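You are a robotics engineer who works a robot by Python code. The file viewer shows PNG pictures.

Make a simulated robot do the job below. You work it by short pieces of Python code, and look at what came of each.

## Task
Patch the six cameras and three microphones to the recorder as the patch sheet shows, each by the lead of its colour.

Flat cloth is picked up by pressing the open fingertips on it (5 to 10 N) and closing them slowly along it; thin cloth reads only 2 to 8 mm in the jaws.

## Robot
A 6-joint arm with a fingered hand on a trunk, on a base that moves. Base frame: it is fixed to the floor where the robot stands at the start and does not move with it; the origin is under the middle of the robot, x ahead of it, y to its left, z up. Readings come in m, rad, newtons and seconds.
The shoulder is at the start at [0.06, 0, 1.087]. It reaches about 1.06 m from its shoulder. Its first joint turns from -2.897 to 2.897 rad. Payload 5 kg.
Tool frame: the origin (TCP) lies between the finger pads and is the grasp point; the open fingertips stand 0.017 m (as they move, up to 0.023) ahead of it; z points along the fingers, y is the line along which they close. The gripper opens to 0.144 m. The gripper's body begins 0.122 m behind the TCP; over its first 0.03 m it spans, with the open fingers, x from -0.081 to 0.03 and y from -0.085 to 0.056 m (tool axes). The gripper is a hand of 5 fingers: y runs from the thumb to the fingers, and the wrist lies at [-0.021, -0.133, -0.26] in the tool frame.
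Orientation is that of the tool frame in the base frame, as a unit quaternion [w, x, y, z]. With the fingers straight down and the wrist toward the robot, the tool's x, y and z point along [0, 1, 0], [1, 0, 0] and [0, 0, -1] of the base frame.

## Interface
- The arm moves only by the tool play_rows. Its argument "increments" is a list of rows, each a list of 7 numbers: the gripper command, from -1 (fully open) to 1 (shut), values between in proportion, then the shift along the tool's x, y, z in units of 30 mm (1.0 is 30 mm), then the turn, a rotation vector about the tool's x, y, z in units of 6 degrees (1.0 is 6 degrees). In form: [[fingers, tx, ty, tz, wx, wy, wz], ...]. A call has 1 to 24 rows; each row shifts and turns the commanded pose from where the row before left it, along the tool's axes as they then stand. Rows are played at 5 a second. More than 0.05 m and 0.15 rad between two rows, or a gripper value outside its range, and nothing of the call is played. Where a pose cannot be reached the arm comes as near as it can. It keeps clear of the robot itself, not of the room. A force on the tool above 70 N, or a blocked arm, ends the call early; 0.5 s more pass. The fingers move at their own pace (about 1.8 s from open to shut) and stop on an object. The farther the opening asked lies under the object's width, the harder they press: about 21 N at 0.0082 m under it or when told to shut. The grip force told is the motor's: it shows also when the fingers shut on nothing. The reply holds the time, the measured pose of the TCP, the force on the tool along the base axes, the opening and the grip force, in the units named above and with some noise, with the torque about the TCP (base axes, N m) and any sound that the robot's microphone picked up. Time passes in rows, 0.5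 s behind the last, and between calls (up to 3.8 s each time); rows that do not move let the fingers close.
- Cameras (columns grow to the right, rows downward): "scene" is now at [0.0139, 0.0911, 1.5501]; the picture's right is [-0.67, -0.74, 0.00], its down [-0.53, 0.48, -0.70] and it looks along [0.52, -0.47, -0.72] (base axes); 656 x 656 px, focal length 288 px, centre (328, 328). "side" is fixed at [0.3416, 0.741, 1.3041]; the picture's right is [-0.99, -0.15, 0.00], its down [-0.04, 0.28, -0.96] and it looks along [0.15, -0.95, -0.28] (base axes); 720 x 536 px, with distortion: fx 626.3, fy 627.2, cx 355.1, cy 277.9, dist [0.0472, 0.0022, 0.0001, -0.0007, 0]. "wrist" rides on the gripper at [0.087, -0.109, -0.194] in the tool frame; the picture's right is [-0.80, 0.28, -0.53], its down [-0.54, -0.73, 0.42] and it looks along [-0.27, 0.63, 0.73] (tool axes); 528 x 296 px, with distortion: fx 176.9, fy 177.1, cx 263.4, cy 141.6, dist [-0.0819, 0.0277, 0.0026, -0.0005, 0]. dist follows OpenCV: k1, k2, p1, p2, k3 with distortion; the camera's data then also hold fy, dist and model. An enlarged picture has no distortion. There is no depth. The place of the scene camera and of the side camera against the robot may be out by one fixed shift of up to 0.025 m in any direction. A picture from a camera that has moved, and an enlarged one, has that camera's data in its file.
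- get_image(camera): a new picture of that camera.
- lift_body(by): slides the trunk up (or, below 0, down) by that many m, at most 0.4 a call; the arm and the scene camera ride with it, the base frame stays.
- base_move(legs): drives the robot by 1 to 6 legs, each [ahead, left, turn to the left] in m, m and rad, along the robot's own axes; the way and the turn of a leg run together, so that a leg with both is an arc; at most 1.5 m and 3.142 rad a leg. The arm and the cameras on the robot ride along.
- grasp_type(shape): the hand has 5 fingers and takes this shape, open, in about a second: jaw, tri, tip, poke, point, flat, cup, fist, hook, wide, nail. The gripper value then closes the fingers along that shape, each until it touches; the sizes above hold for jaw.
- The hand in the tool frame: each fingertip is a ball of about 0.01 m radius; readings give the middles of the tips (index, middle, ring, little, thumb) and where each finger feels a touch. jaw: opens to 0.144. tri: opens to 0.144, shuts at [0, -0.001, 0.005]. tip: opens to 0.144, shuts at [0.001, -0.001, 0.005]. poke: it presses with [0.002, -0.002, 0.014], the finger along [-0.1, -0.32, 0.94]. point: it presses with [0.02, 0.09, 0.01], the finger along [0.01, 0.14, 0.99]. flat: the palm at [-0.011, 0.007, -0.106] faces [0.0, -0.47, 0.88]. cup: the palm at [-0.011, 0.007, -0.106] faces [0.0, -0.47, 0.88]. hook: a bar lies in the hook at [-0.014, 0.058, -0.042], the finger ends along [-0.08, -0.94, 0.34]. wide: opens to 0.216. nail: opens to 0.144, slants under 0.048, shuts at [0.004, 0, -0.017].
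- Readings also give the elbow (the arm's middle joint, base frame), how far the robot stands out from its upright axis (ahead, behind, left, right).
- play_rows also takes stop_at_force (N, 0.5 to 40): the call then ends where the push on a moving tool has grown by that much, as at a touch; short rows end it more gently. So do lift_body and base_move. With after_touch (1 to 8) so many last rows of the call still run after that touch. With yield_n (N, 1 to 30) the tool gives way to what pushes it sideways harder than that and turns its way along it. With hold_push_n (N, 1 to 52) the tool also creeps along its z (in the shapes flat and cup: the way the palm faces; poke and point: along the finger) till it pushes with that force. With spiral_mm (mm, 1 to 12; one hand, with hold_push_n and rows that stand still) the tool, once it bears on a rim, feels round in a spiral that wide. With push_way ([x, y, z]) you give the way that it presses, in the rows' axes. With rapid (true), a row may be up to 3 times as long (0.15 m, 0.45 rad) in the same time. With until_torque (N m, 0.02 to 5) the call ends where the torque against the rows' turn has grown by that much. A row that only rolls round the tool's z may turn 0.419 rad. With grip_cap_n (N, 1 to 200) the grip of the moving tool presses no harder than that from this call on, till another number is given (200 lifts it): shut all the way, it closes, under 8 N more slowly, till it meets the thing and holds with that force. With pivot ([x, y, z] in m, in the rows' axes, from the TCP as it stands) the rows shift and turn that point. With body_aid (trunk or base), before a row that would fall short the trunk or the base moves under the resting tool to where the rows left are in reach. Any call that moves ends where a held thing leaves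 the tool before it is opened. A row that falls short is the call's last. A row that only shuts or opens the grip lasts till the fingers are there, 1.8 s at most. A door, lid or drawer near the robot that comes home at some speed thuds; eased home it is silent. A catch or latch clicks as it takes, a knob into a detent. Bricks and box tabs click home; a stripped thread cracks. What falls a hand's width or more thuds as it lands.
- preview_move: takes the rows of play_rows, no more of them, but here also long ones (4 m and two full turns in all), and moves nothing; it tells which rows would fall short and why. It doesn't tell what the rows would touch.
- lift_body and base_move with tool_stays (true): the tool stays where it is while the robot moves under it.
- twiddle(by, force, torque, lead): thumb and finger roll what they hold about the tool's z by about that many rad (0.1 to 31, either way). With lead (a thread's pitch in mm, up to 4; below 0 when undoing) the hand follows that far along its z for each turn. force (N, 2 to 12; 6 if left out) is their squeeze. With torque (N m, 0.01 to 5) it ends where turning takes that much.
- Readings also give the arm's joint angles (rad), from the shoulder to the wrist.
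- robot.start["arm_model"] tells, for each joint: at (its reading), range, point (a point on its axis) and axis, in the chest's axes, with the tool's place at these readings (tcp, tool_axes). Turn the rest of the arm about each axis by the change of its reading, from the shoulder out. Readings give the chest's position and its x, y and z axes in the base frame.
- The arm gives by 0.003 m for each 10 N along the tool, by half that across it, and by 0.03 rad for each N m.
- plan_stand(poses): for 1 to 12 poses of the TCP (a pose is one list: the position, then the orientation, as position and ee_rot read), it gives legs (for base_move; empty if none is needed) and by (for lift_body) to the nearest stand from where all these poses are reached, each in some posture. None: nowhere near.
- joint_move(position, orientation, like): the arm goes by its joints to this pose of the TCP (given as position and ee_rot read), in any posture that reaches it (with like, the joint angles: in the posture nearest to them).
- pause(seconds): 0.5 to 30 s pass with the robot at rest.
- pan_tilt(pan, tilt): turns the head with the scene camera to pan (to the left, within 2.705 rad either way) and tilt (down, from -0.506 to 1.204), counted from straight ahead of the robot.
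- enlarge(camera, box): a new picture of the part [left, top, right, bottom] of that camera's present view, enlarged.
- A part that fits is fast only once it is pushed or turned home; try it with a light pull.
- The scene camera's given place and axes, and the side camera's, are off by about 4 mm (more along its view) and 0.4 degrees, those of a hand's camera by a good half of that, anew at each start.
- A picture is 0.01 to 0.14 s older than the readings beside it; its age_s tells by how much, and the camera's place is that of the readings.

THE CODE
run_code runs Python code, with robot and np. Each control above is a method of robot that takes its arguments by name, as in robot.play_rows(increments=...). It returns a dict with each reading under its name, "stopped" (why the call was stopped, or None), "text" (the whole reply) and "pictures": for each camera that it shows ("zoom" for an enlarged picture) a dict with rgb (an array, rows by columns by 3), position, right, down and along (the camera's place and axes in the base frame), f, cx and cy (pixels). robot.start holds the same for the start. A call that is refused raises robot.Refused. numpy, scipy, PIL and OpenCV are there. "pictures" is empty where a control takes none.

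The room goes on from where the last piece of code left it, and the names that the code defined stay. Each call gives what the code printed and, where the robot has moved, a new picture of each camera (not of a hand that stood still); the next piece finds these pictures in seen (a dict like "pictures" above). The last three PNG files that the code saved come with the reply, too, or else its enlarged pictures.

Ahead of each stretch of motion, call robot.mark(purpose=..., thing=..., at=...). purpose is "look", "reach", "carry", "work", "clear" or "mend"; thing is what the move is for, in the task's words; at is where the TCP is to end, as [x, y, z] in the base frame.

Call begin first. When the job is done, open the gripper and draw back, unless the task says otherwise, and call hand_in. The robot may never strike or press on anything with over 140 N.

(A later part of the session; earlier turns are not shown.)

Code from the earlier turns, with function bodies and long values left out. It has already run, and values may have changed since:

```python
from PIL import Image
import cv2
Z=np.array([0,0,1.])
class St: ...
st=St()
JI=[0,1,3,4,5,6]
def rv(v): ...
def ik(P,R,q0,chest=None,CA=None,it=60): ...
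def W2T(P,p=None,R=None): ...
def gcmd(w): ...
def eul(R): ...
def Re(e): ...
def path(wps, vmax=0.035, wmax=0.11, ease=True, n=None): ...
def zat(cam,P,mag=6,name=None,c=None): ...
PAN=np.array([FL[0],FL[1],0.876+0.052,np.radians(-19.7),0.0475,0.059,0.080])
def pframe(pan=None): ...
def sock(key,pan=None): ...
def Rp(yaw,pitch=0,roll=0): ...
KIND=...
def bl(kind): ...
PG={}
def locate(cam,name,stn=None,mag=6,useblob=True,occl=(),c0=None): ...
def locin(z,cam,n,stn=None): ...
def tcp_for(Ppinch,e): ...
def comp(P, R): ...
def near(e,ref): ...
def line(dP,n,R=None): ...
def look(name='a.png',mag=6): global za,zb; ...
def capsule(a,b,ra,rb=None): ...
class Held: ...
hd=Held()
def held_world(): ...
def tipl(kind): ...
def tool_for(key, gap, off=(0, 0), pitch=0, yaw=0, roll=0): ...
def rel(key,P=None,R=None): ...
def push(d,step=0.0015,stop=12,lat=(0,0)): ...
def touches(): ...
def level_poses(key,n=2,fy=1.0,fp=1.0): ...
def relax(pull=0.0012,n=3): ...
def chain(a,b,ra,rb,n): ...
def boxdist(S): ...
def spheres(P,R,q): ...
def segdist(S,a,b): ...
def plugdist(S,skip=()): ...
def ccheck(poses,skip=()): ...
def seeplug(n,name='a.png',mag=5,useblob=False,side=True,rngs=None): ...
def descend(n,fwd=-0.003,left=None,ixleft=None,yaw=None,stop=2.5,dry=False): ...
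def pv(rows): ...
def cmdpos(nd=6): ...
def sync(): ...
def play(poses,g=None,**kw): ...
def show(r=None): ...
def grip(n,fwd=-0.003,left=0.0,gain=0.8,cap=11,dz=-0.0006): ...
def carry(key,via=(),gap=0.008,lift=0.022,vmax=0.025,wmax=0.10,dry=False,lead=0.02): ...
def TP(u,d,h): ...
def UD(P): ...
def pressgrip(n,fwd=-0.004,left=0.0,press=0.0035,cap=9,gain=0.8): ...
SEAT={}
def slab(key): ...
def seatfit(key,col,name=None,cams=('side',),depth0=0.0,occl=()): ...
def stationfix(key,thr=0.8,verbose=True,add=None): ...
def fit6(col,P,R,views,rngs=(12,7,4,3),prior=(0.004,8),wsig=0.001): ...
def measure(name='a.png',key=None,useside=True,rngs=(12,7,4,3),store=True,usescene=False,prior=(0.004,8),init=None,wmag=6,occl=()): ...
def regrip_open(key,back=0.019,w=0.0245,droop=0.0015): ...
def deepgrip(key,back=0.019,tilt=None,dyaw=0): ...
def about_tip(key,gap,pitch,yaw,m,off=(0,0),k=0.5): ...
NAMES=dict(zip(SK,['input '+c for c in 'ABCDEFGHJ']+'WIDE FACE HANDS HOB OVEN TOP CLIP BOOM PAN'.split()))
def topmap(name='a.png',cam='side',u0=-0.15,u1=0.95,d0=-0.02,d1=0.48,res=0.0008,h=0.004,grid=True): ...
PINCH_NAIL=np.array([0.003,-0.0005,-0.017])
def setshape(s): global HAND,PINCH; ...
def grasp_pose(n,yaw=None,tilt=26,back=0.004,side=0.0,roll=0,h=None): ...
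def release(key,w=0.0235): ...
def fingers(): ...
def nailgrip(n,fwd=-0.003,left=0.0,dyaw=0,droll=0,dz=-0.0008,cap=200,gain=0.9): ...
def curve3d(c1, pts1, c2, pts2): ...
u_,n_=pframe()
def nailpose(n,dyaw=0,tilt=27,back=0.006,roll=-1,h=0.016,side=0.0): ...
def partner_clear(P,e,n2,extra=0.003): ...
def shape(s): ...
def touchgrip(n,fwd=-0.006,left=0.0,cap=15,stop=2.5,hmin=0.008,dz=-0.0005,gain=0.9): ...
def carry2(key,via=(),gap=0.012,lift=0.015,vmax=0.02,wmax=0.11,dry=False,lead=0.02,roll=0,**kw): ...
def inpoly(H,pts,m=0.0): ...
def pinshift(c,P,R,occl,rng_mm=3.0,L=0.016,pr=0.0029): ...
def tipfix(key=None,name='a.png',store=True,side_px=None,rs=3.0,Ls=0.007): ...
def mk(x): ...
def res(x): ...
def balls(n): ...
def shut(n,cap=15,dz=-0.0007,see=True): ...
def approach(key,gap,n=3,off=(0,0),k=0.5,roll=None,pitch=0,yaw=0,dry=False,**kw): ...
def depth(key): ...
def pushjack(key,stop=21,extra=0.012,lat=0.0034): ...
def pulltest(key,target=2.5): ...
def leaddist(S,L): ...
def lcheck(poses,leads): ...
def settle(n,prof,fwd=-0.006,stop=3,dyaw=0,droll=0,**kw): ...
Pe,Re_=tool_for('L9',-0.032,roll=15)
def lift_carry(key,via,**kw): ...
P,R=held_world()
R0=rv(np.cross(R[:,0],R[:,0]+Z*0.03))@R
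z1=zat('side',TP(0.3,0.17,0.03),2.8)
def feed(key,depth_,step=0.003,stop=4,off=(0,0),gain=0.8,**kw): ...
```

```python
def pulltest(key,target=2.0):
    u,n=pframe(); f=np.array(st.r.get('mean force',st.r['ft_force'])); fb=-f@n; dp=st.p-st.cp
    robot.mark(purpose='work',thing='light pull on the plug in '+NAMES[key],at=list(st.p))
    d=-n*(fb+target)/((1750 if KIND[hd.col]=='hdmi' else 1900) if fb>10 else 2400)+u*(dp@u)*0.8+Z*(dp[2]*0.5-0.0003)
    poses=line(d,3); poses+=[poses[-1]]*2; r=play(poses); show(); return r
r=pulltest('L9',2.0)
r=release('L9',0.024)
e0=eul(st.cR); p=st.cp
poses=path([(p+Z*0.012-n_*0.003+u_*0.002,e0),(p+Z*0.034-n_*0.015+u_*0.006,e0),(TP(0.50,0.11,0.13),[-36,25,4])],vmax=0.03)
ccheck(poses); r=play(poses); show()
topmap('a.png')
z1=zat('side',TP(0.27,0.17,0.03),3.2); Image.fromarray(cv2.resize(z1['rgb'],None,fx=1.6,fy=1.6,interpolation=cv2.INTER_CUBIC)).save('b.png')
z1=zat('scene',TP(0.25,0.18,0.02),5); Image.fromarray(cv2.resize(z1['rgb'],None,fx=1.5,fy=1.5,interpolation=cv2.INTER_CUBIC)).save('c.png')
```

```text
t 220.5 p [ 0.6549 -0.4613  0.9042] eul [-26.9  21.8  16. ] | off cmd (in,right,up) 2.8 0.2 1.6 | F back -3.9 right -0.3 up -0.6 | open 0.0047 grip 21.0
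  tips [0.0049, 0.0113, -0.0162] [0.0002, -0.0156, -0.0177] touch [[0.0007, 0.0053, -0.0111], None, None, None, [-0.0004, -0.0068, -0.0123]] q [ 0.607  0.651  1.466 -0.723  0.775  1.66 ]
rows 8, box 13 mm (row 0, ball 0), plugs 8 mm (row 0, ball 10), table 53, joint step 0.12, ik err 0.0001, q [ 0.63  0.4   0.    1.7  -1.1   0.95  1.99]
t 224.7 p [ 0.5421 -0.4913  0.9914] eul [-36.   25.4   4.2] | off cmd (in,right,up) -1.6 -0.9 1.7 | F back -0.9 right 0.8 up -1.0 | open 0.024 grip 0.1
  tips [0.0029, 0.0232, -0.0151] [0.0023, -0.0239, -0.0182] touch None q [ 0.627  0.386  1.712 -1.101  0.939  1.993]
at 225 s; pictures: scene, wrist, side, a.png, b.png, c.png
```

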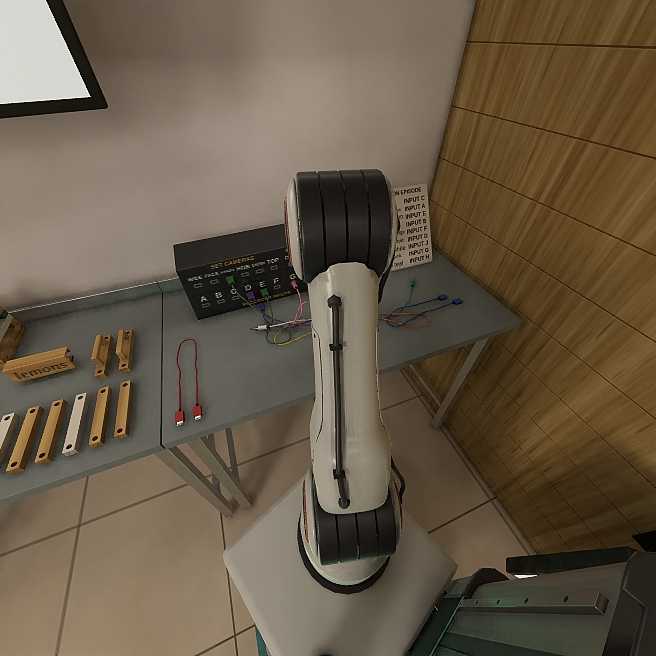

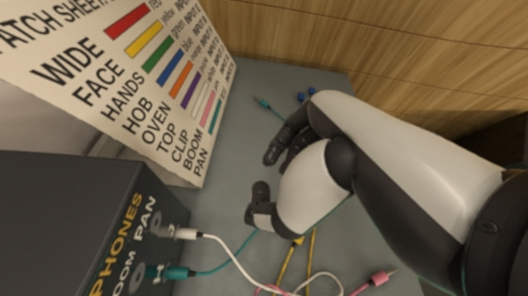

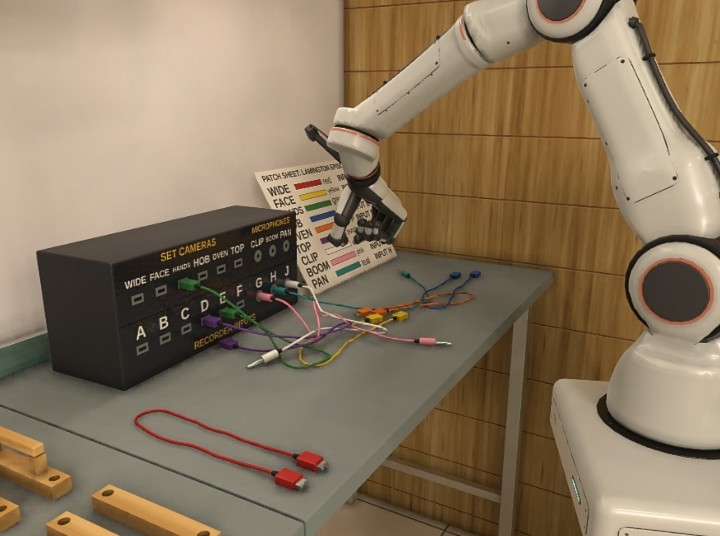

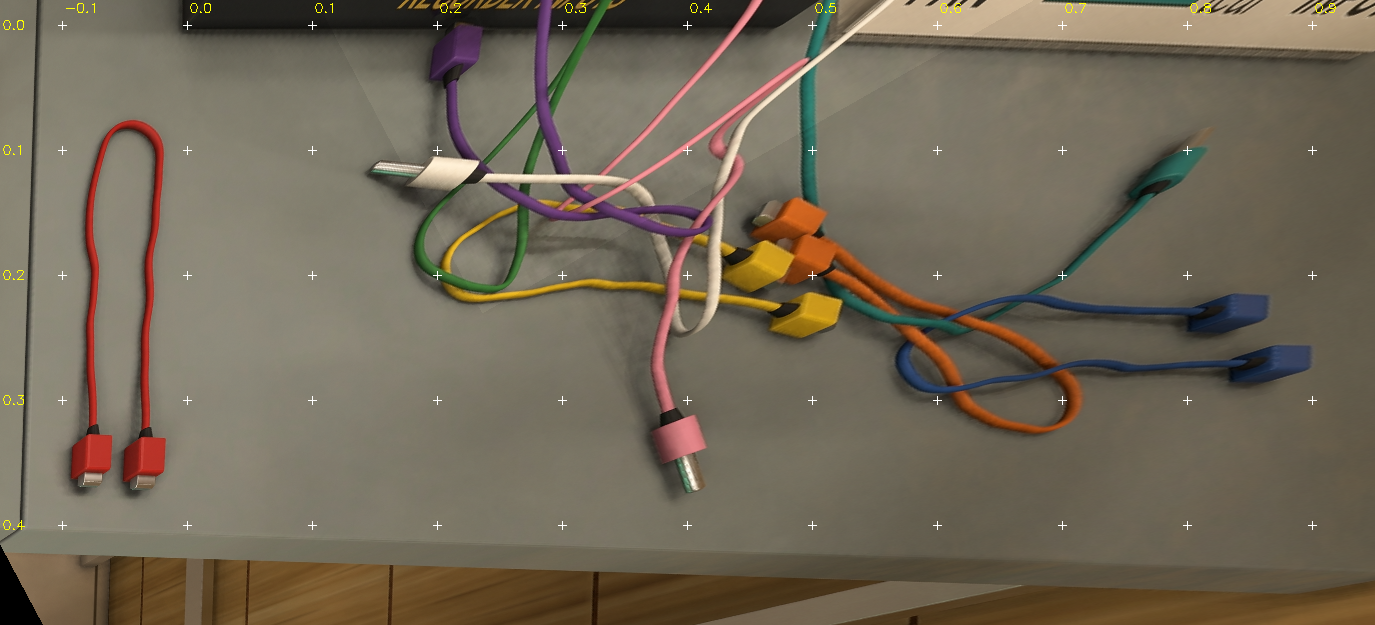

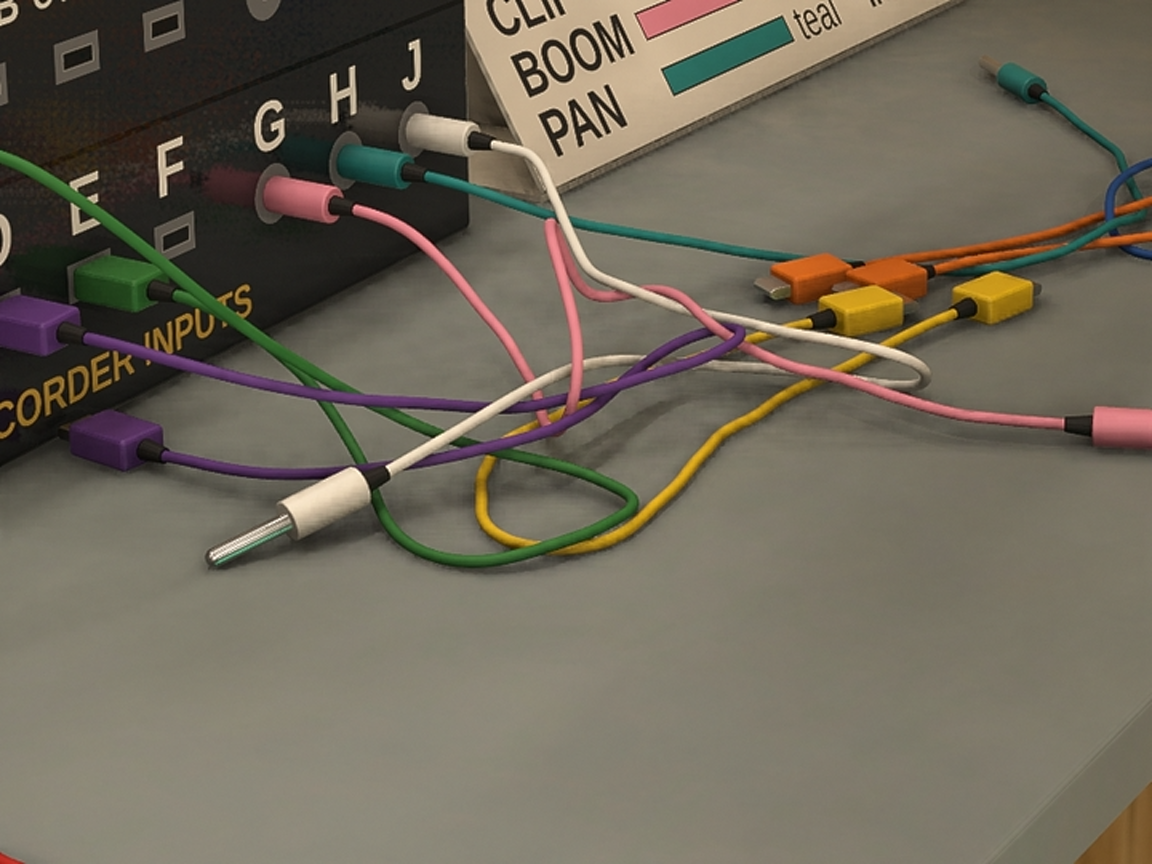

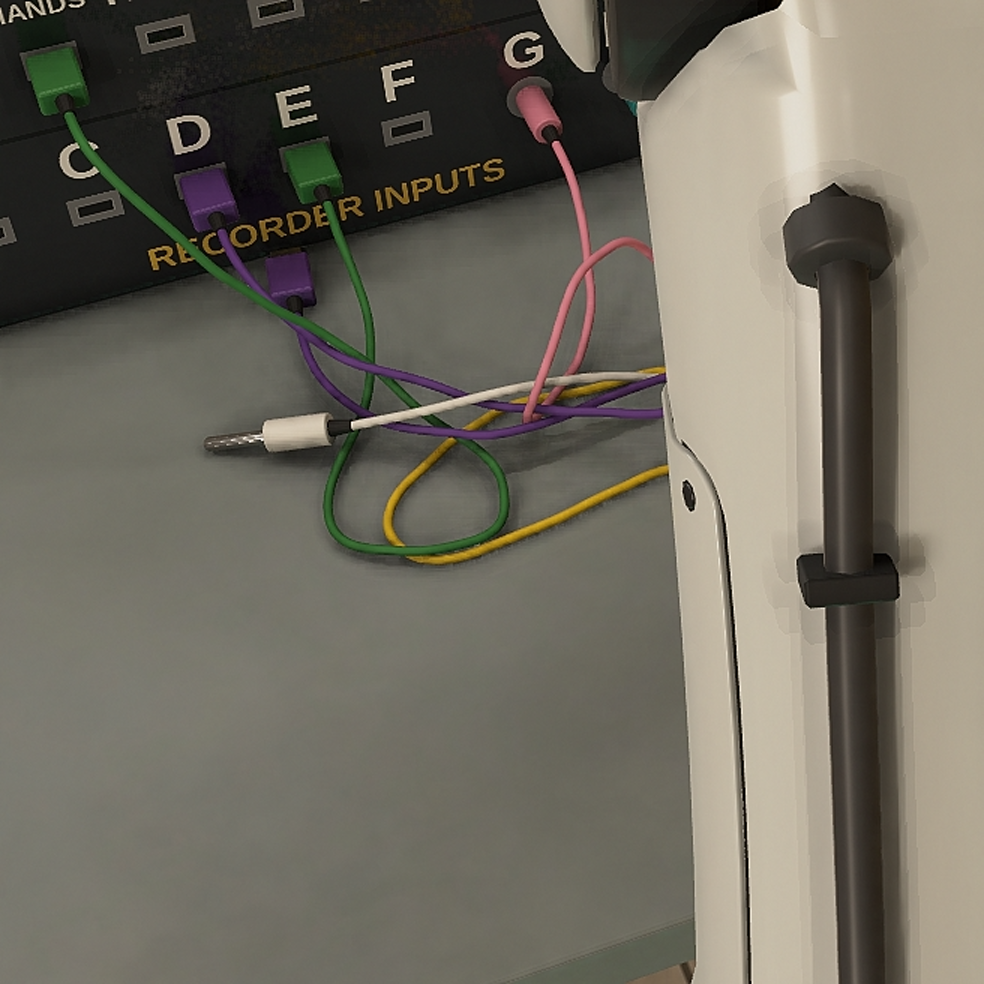

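```python
def sweep_yaw(P0,tilt,y0,y1,chest=None,CA=None,q0=None,step=10):
    q=np.array([0.3,0.6,0,1.7,-1.25,1.0,2.3]) if q0 is None else q0.copy(); out=[]
    for y in np.arange(y0,y1+np.sign(y1-y0)*0.1,np.sign(y1-y0)*step):
        R=Re([y,tilt,0]); q,err=ik(P0-R@PINCH_NAIL,R,q,chest,CA); out.append((y,q.copy(),err))
    return out
for nm,P0 in (('pink2',TP(0.39,0.33,0.012)),('red',TP(-0.04,0.345,0.012)),('white2',TP(0.2,0.125,0.02))):
    print(nm,P0.round(3))
    for tilt in (25,12):
        o=sweep_yaw(P0,tilt,-20,-210); print(' tilt',tilt)
        for y,q,e in o[9::2]: print('   ',y,q[JI].round(2),round(e,4))
        o=sweep_yaw(P0,tilt,-20,170)
        for y,q,e in o[5::2]: print('   ',y,q[JI].round(2),round(e,4))
        if nm=='white2': break
```

```text
pink2 [ 0.371 -0.317  0.872]
 tilt 25
    -110.0 [ 0.47  0.59  1.81 -0.94  1.69  2.87] 0.0
    -130.0 [ 0.56  0.68  1.64 -0.85  1.87  2.94] 0.0
    -150.0 [ 0.65  0.75  1.52 -0.73  1.99  3.  ] 0.0175
    -170.0 [ 0.75  0.79  1.46 -0.58  2.03  3.  ] 0.0698
    -190.0 [ 0.85  0.78  1.47 -0.38  1.98  3.  ] 0.1372
    -210.0 [ 0.94  0.73  1.54 -0.15  1.85  3.  ] 0.2116
    30.0 [ 0.89  0.02  2.55 -2.86  0.06  3.  ] 0.1082
    50.0 [ 1.2   0.23  2.41 -1.43 -0.73  1.62] 0.0001
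    70.0 [ 1.22  0.35  2.22 -1.71 -0.96  1.72] 0.0
    90.0 [ 1.19  0.47  2.02 -1.88 -1.2   1.77] 0.0
    110.0 [ 1.13  0.58  1.83 -1.99 -1.43  1.78] 0.0
    130.0 [ 1.05  0.67  1.66 -2.07 -1.65  1.76] 0.0
    150.0 [ 0.95  0.75  1.53 -2.14 -1.84  1.7 ] 0.0
    170.0 [ 0.85  0.79  1.46 -2.23 -1.97  1.6 ] 0.0
 tilt 12
    -110.0 [ 0.57  0.57  1.78 -0.82  1.7   2.62] 0.0
    -130.0 [ 0.64  0.63  1.66 -0.71  1.82  2.75] 0.0
    -150.0 [ 0.73  0.67  1.6  -0.57  1.87  2.92] 0.0
    -170.0 [ 0.82  0.68  1.58 -0.4   1.85  3.  ] 0.039
    -190.0 [ 0.9   0.65  1.63 -0.2   1.76  3.  ] 0.1107
    -210.0 [0.98 0.59 1.72 0.02 1.6  3.  ] 0.184
    30.0 [ 0.89  0.03  2.56 -2.86  0.11  3.  ] 0.041
    50.0 [ 1.06  0.12  2.47 -1.41 -0.44  1.44] 0.0
    70.0 [ 1.13  0.22  2.33 -1.71 -0.71  1.53] 0.0
    90.0 [ 1.15  0.33  2.17 -1.88 -0.96  1.54] 0.0
    110.0 [ 1.12  0.43  2.   -2.   -1.19  1.52] 0.0
    130.0 [ 1.06  0.53  1.85 -2.09 -1.41  1.47] 0.0
    150.0 [ 0.99  0.6   1.72 -2.17 -1.6   1.41] 0.0
    170.0 [ 0.91  0.66  1.62 -2.25 -1.76  1.3 ] 0.0
red [0.497 0.094 0.872]
 tilt 25
    -110.0 [-0.27  0.79  1.45 -0.61  2.04  3.  ] 0.0626
    -130.0 [-0.18  0.79  1.45 -0.41  1.99  3.  ] 0.1294
    -150.0 [-0.09  0.74  1.52 -0.18  1.87  3.  ] 0.2043
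    -170.0 [-0.01  0.66  1.64  0.06  1.69  3.  ] 0.278
    -190.0 [0.06 0.56 1.8  0.31 1.47 3.  ] 0.3455
    -210.0 [0.1  0.43 1.98 0.57 1.23 3.  ] 0.4057
    30.0 [-0.52  0.13  2.56 -1.75  0.75  2.92] 0.0001
    50.0 [-0.33  0.05  2.57 -2.29  0.5   3.  ] 0.0677
    70.0 [-0.1   0.03  2.57 -2.86  0.27  3.  ] 0.1214
    90.0 [-0.16  0.02  2.53 -2.86  0.04  3.  ] 0.1062
    110.0 [ 0.19  0.25  2.38 -1.47 -0.75  1.64] 0.0001
    130.0 [ 0.2   0.37  2.19 -1.73 -0.98  1.73] 0.0
    150.0 [ 0.17  0.49  1.99 -1.9  -1.22  1.78] 0.0
    170.0 [ 0.11  0.6   1.8  -2.   -1.46  1.79] 0.0
 tilt 12
    -110.0 [-0.2   0.69  1.57 -0.42  1.86  3.  ] 0.0317
    -130.0 [-0.12  0.66  1.61 -0.22  1.78  3.  ] 0.1034
    -150.0 [-0.04  0.6   1.7  -0.    1.63  3.  ] 0.1774
    -170.0 [0.02 0.52 1.83 0.23 1.44 3.  ] 0.2491
    -190.0 [0.05 0.41 1.98 0.46 1.22 3.  ] 0.3175
    -210.0 [0.06 0.29 2.14 0.71 0.97 3.  ] 0.3852
    30.0 [-0.52  0.17  2.41 -1.36  0.84  2.37] 0.0
    50.0 [-0.41  0.08  2.52 -1.62  0.56  2.38] 0.0001
    70.0 [-0.24  0.04  2.57 -2.17  0.27  2.64] 0.0071
    90.0 [-0.12  0.04  2.54 -2.86  0.09  3.  ] 0.0416
    110.0 [ 0.06  0.13  2.45 -1.45 -0.46  1.46] 0.0001
    130.0 [ 0.12  0.24  2.31 -1.73 -0.73  1.54] 0.0
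    150.0 [ 0.13  0.34  2.14 -1.9  -0.98  1.54] 0.0
    170.0 [ 0.1   0.45  1.98 -2.02 -1.21  1.52] 0.0
white2 [ 0.627 -0.204  0.88 ]
 tilt 25
    -110.0 [ 0.18  1.19  0.71 -1.31  2.59  2.4 ] 0.0
    -130.0 [-0.23  2.06  0.03 -2.68  2.86 -3.  ] 0.5689
    -150.0 [-0.13  2.06  0.03 -2.6   2.86 -3.  ] 0.5613
    -170.0 [ 0.02  2.06  0.03 -2.47  2.86 -3.  ] 0.5534
    -190.0 [ 0.49  1.25  0.59 -0.39  2.39 -2.63] 0.0
    -210.0 [ 0.56  1.06  0.95 -0.    1.94 -2.23] 0.0
    30.0 [ 0.37  0.34  2.2  -2.54  0.22  3.  ] 0.0665
    50.0 [ 0.51  0.38  2.14 -1.02 -0.29  1.58] 0.0
    70.0 [ 0.61  0.47  1.99 -1.56 -0.58  1.93] 0.0
    90.0 [ 0.65  0.59  1.78 -1.78 -0.91  2.03] 0.0
    110.0 [ 0.65  0.73  1.53 -1.88 -1.23  2.08] 0.0
    130.0 [ 0.62  0.89  1.25 -1.92 -1.57  2.12] 0.0
    150.0 [ 0.56  1.06  0.95 -1.88 -1.94  2.18] 0.0
    170.0 [ 0.49  1.25  0.59 -1.73 -2.39  2.31] 0.0
at 225 s; pictures: none, as the robot has not moved
```

```python
SEAT['L8']=('teal',sock('L8')+n_*0.0005,Rp(np.degrees(PAN[3])-0.5,0.5))
for cam in ('scene','side'):
    f=locate(cam,'teal2'); print(cam,UD(f['Pc']).round(4),round(f['yaw'],1),len(f['E']),round(f['e'],2))
PG['teal2']=[f['Pc'],f['yaw']]
def go_hover(n,via,dyaw=0,h=0.0175,back=0.0065,tilt=26,roll=-1.5,side=0.0,w=0.025,vmax=0.032,wmax=0.10,up=0.035,dry=False,thing=None):
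    P,e=nailpose(n,dyaw,h=h,back=back,tilt=tilt,roll=roll,side=side)
    poses=path(list(via)+[(P+Z*up,e),(P+Z*0.006,e)],vmax=vmax,wmax=wmax)+[(P+Z*0.0018,Re(e)),(P,Re(e))]
    ccheck(poses)
    if dry: return poses
    robot.mark(purpose='reach',thing=thing or n[:-1]+' lead, plug',at=list(P))
    r=play(poses,gcmd(w)); show(); return r
go_hover('teal2',[(TP(0.65,0.135,0.095),[-50,26,0])],dyaw=1,thing='teal lead, second plug')
seeplug('teal2')
```

```text
scene [0.7734 0.1228 0.007 ] -59.2 32 0.49
side [0.773  0.1227 0.007 ] -59.9 48 0.55
rows 15, box 96 mm (row 0, ball 3), plugs 110 mm (row 0, ball 3), table 7, joint step 0.12, ik err 0.0000, q [ 0.91  1.03  0.    1.01 -1.23  1.14  2.03]
t 228.2 p [ 0.4406 -0.7444  0.8625] eul [-58.8  26.2  -1.7] | off cmd (in,right,up) -0.6 -1.1 1.9 | F back 0.5 right 0.1 up -0.2 | open 0.0243 grip 0.0
  tips [0.0031, 0.0229, -0.0147] [0.0023, -0.0239, -0.0182] touch None q [ 0.911  1.026  1.018 -1.236  1.147  2.033]
teal2 moved [ 0.2 -0.4  0. ] yaw -59.2 pts 73 err 0.26
   index ball from plug middle (fwd,left,over table) [ -7.2 -22.8  18. ]
   thumb ball from plug middle (fwd,left,over table) [-9.2 24.  19.5]
at 228 s; pictures: scene, wrist, side, a.png
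```

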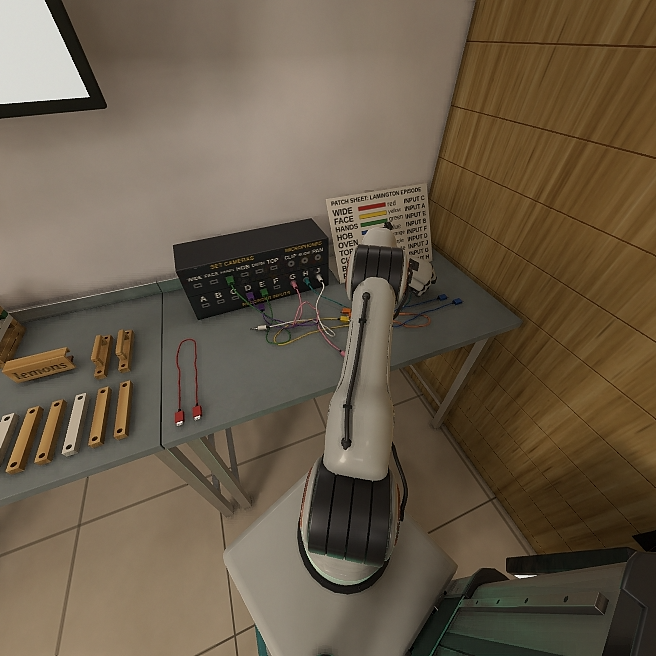

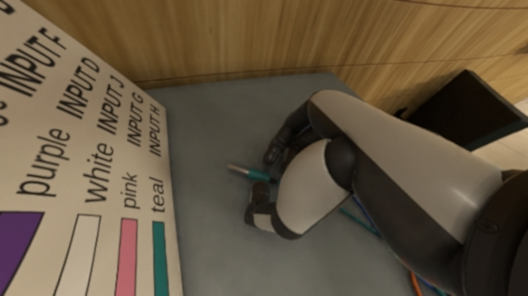

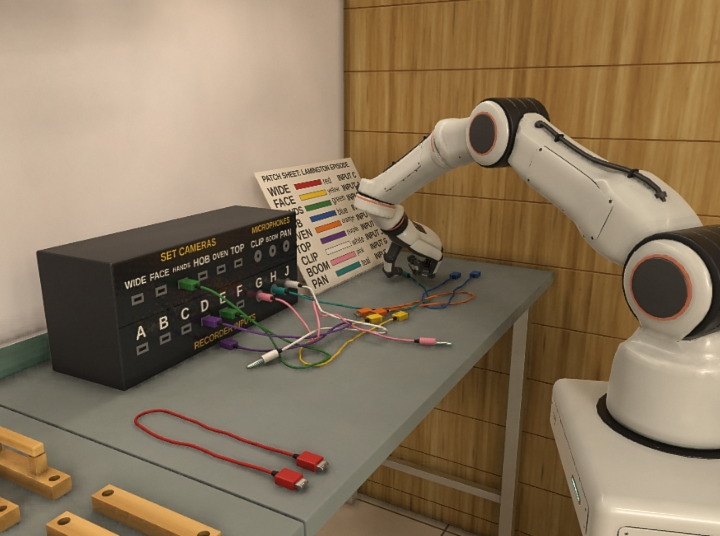

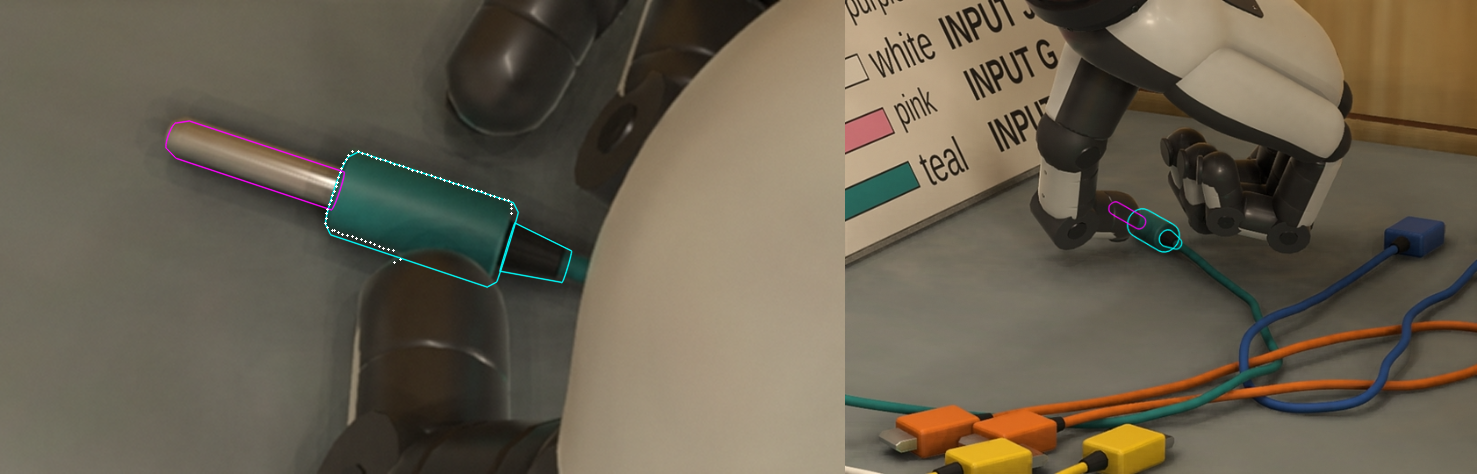

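```python
CEN=[(None,0.0150),(None,0.0125),(None,0.011),(None,0.010),(None,0.009),(None,0.008)]
def shut(n,cap=15,dz=-0.0007,see=True):
    pose=(st.cp+Z*dz,st.cR); r=play([pose],st.g) if False else None
    r=play([pose]*5,1,grip_cap_n=cap); show()
    hd.col=n[:-1]; k=KIND[hd.col]; Pc,y=PG[n]; R=Rp(y); bi,bt=balls(n)
    y2=0.4*y+0.6*(eul(st.R)[0]+3); PG[n]=[Pc+R@[0,(bi[1]+bt[1])/2-0.002,0],y2]
    if see: seeplug(n)
    Pc,y=PG[n]; R=Rp(y); P=Pc+R@[bl(k)/2,0,0]; hd.p=W2T(P); hd.R=st.R.T@R; touches()
r=settle('teal2',CEN,fwd=-0.0068,stop=3)
assert max(b[2] for b in balls('teal2'))<0.0138
shut('teal2')
Pe,Re_=tool_for('U9',-0.032,roll=0); print(eul(Re_).round(1),end=' '); ccheck([(Pe,Re_)])
```

```text
STOPPED: stopped in row 6: the force on the tool changed by as much as was asked; the commanded pose now lies on the ro
t 229.8 p [ 0.4406 -0.748   0.8557] eul [-58.8  26.2  -1.7] | off cmd (in,right,up) 0.0 1.3 -0.2 | F back -0.3 right 1.3 up 0.4 | open 0.0248 grip 0.0
  tips [0.0031, 0.0229, -0.0147] [0.0041, -0.0228, -0.0185] touch [None, None, None, None, [-0.0031, -0.0267, -0.0085]] q [ 0.915  1.042  1.007 -1.234  1.138  2.037]
balls [[-4.1, -24.7, 11.2], [-4.6, 21.1, 13.8]]
Traceback (most recent call last):
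  File "code138", line 10, in <module>
    assert max(b[2] for b in balls('teal2'))<0.0138
           ^^^^^^^^^^^^^^^^^^^^^^^^^^^^^^^^^^^^^^^^
AssertionError
at 230 s; pictures: scene, wrist, side
```

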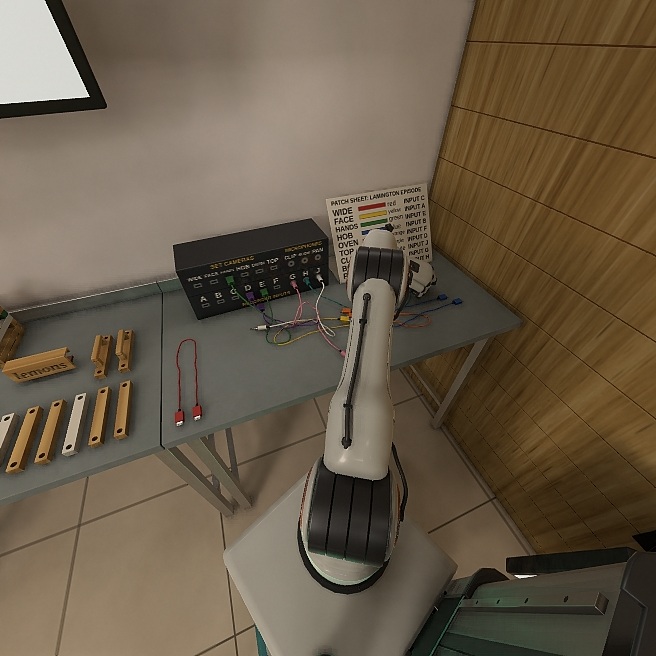

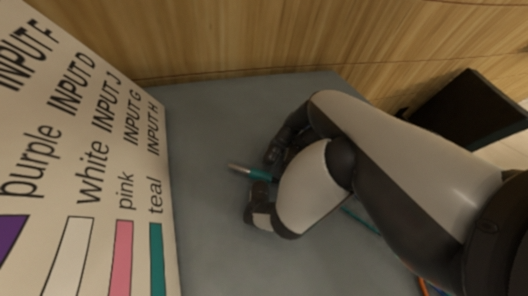

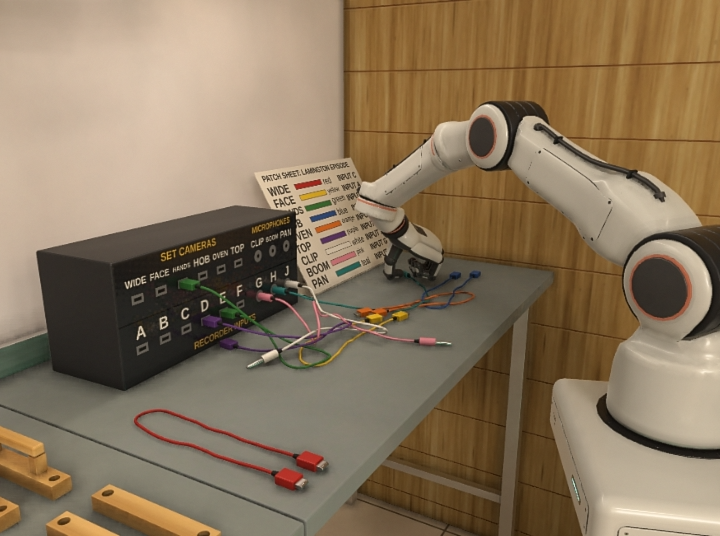

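```python
st.cp=st.cp+Rp(PG['teal2'][1])@[-0.0012,0.001,0]
shut('teal2',dz=-0.001)
Pe,Re_=tool_for('U9',-0.032,roll=0); print(eul(Re_).round(1),end=' '); ccheck([(Pe,Re_)])
```

```text
t 231.3 p [ 0.4408 -0.7481  0.8552] eul [-58.8  26.2  -1.7] | off cmd (in,right,up) 0.5 2.9 0.3 | F back -0.2 right -0.0 up 0.7 | open 0.0071 grip 7.0
  tips [0.0049, 0.0108, -0.0164] [0.0029, -0.0156, -0.0183] touch [[0.0038, 0.0029, -0.0139], None, None, None, [0.0038, -0.0091, -0.0144]] q [ 0.915  1.044  1.005 -1.236  1.14   2.039]
teal2 moved [0.9 0.5 0. ] yaw -58.0 pts 44 err 0.39
   index ball from plug middle (fwd,left,over table) [ -3.2 -12.2  12.7]
   thumb ball from plug middle (fwd,left,over table) [-5.2 14.3 12.8]
 finger 0 in plug frame: touch [-17.4  -4.4   2.7] ball [-17.7 -12.2   5.7]
 finger 4 in plug frame: touch [-17.3   7.6   2.9] ball [-19.7  14.3   5.8]
[-20.5  26.1  -0.1] rows 1, box 6 mm (row 0, ball 0), plugs 70 mm (row 0, ball 10), table 130, joint step 0.53, ik err 0.0000, q [ 0.51  0.54  0.    1.53 -1.15  0.88  1.93]
at 231 s; pictures: scene, wrist, side, a.png
```

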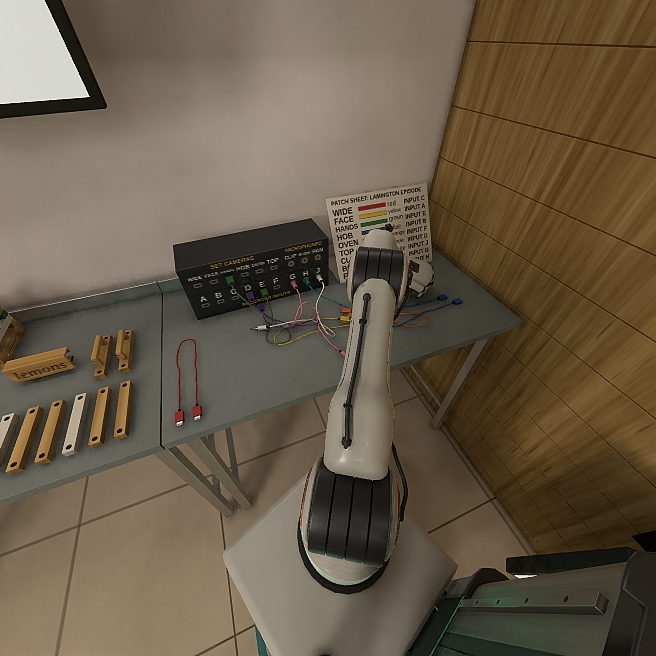

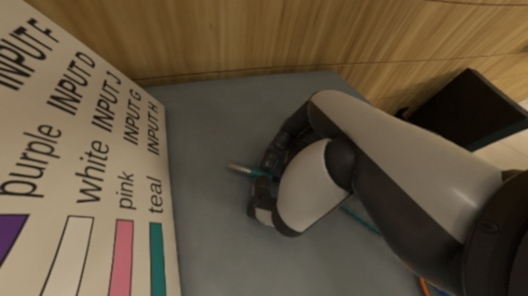

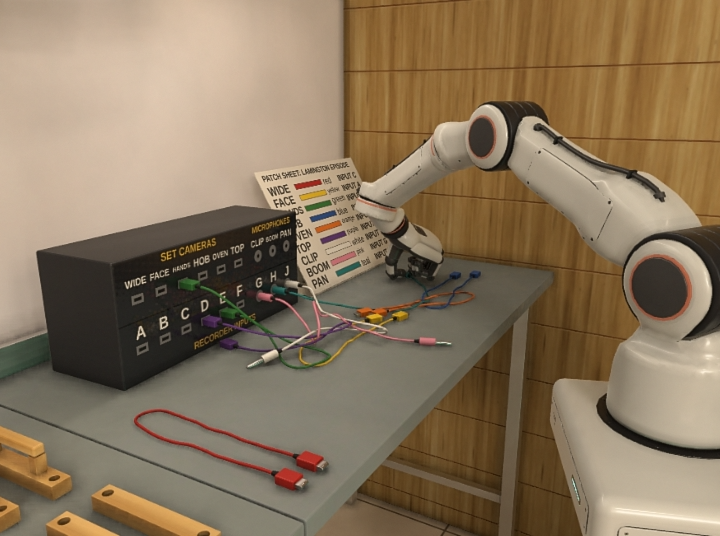

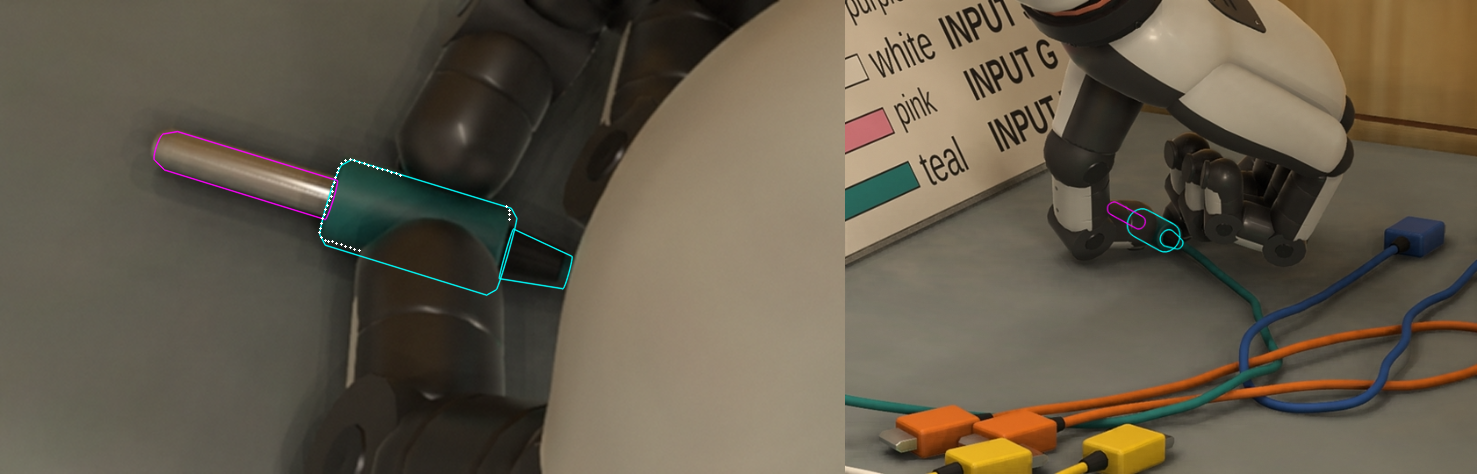

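```python
hd.p=np.array([0.0185,-0.003,-0.0052])
Pt,Rt=tool_for('U9',0.012,roll=0)
robot.mark(purpose='carry',thing='teal lead, second plug to PAN',at=list(Pt))
poses=lift_carry('U9',[(TP(0.72,0.125,0.04),[-54,26,-1]),(TP(0.54,0.115,0.095),[-33,26,0])],gap=0.012,roll=0,vmax=0.024,lead=0.022)
r=play(poses); show()
measure('b.png',key='U9',prior=(0.002,4)); tipfix('U9'); touches()
```

```text
rows 19, box 50 mm (row 18, ball 0), plugs 75 mm (row 18, ball 0), table 18, joint step 0.08, ik err 0.0001, q [ 0.53  0.43  0.    1.7  -1.18  0.82  2.01]
end [0.439 0.055 0.122] [-20.5  26.1  -0.1]
t 236.0 p [ 0.614  -0.4531  0.9812] eul [-20.6  26.2  -0.1] | off cmd (in,right,up) -0.7 0.8 -0.7 | F back -0.7 right 0.2 up -1.2 | open 0.0044 grip 6.5
  tips [0.0054, 0.0106, -0.0144] [0.0032, -0.0156, -0.0177] touch [[0.004, 0.004, -0.0136], None, None, None, [0.0038, -0.0079, -0.0129]] q [ 0.534  0.429  1.703 -1.183  0.813  2.016]
station fix [-0.1 -0.4  0.9 -0.9 -0.1  0.1] ['U7', 'U8', 'U9'] []
plug in tool [18.5 -2.7 -4.6] ypr in grip [2.3 6.4 1.3] pts [52, 17] err mm 0.06 wrist shift [ 0.2 -0.   0.1]
tip vs U9: right 0.8 up 1.6 gap 12.5 mm | yaw 0.7 pitch 5.6 roll 1.3
tip shift wrist [-0.  -0.3] side [-1.  -1.3] score 0.080 miss 0.8 mm
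tip vs U9: right 0.1 up 3.3 gap 12.8 mm | yaw 1.4 pitch 7.4 roll 1.2
 finger 0 in plug frame: touch [-16.9  -6.    3.2] ball [-16.2 -12.7   4.6]
 finger 4 in plug frame: touch [-16.3   5.8   2.1] ball [-18.   13.7   6.3]
at 236 s; pictures: scene, wrist, side, b.png, a.png
```

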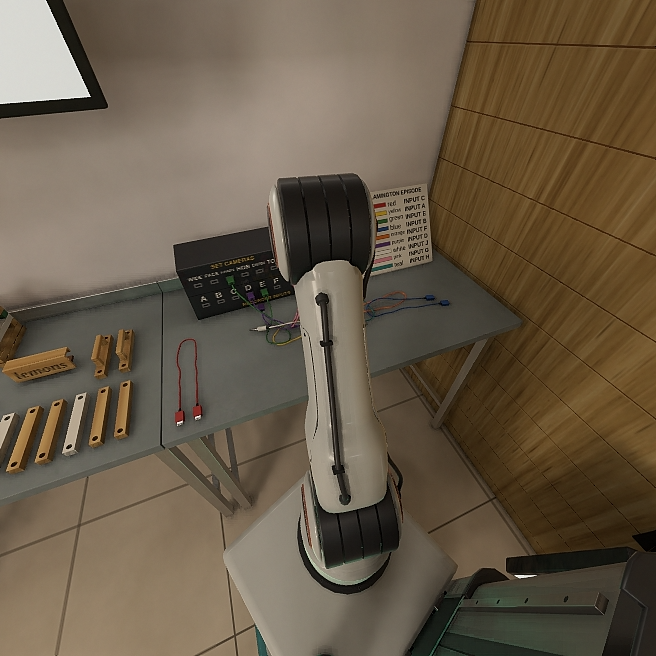

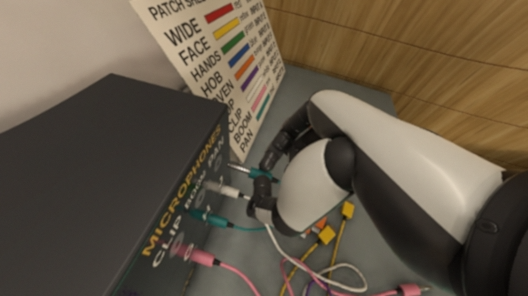

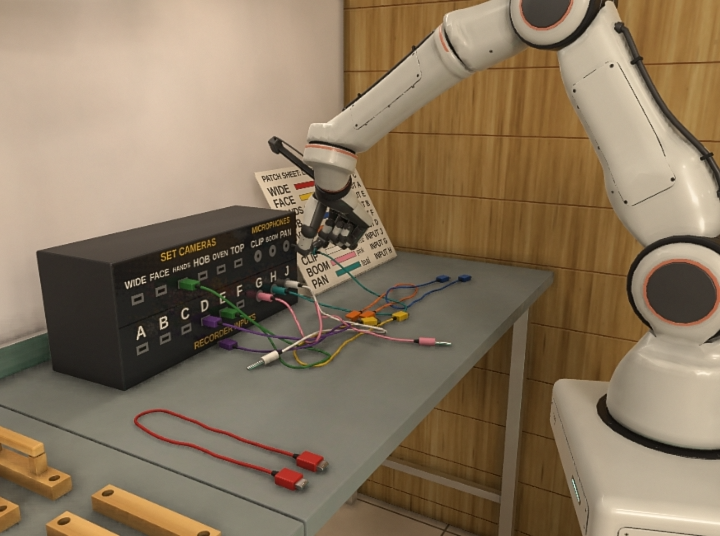

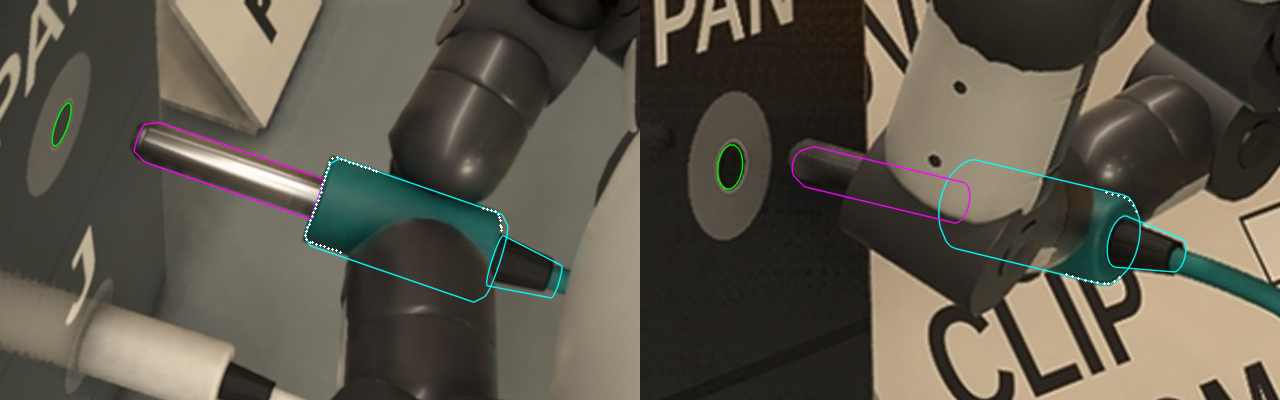

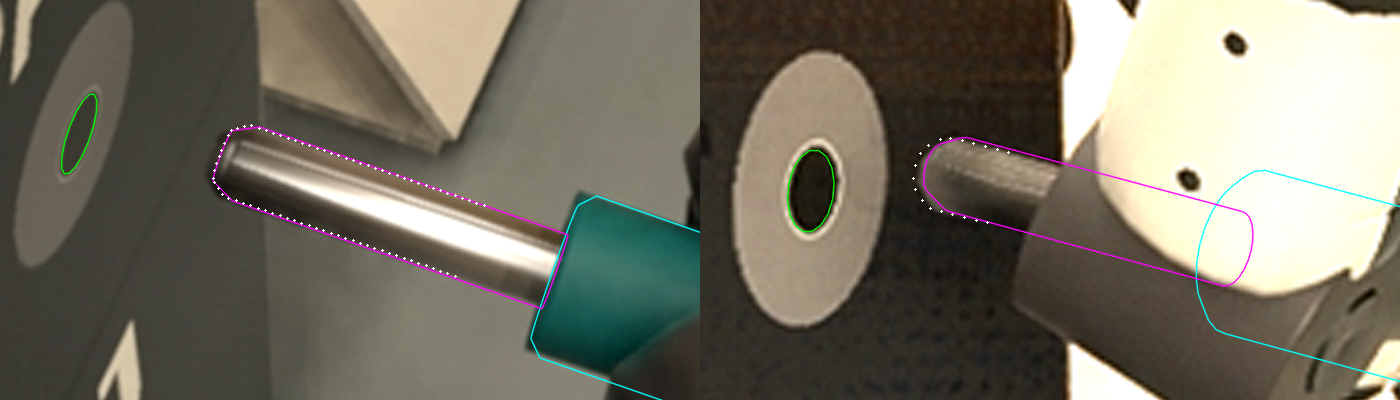

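```python
m=approach('U9',0.004,pitch=1.0,dry=True)
assert m[0]>0.001
approach('U9',0.004,pitch=1.0,n=4)
measure('b.png',key='U9',prior=(0.001,2)); tipfix('U9',Ls=0.009,rs=1.5); touches()
```

```text
seated: [-21.9  19.8  -0.2] rows 1, box 5 mm (row 0, ball 0), plugs 71 mm (row 0, ball 0), table 130, joint step 0.30, ik err 0.0000, q [ 0.5   0.6   0.    1.4  -1.1   1.05  1.73]
seated: [-21.9  19.8  -0.2] rows 1, box 5 mm (row 0, ball 0), plugs 71 mm (row 0, ball 0), table 130, joint step 0.30, ik err 0.0000, q [ 0.5   0.6   0.    1.4  -1.1   1.05  1.73]
t 237.1 p [ 0.6207 -0.4558  0.9814] eul [-21.7  19.7  -0.5] | off cmd (in,right,up) -0.2 2.0 -1.8 | F back -0.2 right 0.6 up -0.1 | open 0.0043 grip 6.5
  tips [0.0054, 0.0106, -0.0144] [0.0032, -0.0156, -0.0177] touch [[0.0045, 0.0043, -0.0126], None, None, None, [0.0038, -0.0079, -0.0125]] q [ 0.517  0.504  1.553 -1.115  0.995  1.791]
station fix [0. 0. 0. 0. 0. 0.] [] []
plug in tool [19.  -2.2 -4.4] ypr in grip [2.3 6.6 1.3] pts [41, 19] err mm 0.1 wrist shift [-0.3  0.1  0.9]
tip vs U9: right 2.7 up -3.2 gap 3.3 mm | yaw -0.6 pitch -0.7 roll 1.2
tip shift wrist [-0.2 -0. ] side [-1.  -1.3] score 0.039 miss 0.4 mm
tip vs U9: right 1.7 up -1.5 gap 3.3 mm | yaw 0.4 pitch 1.0 roll 1.2
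 finger 0 in plug frame: touch [-16.7  -5.9   2.5] ball [-16.8 -12.1   4.7]
 finger 4 in plug frame: touch [-16.7   6.3   1.8] ball [-18.5  14.3   6.3]
at 237 s; pictures: scene, wrist, side, b.png, a.png
```

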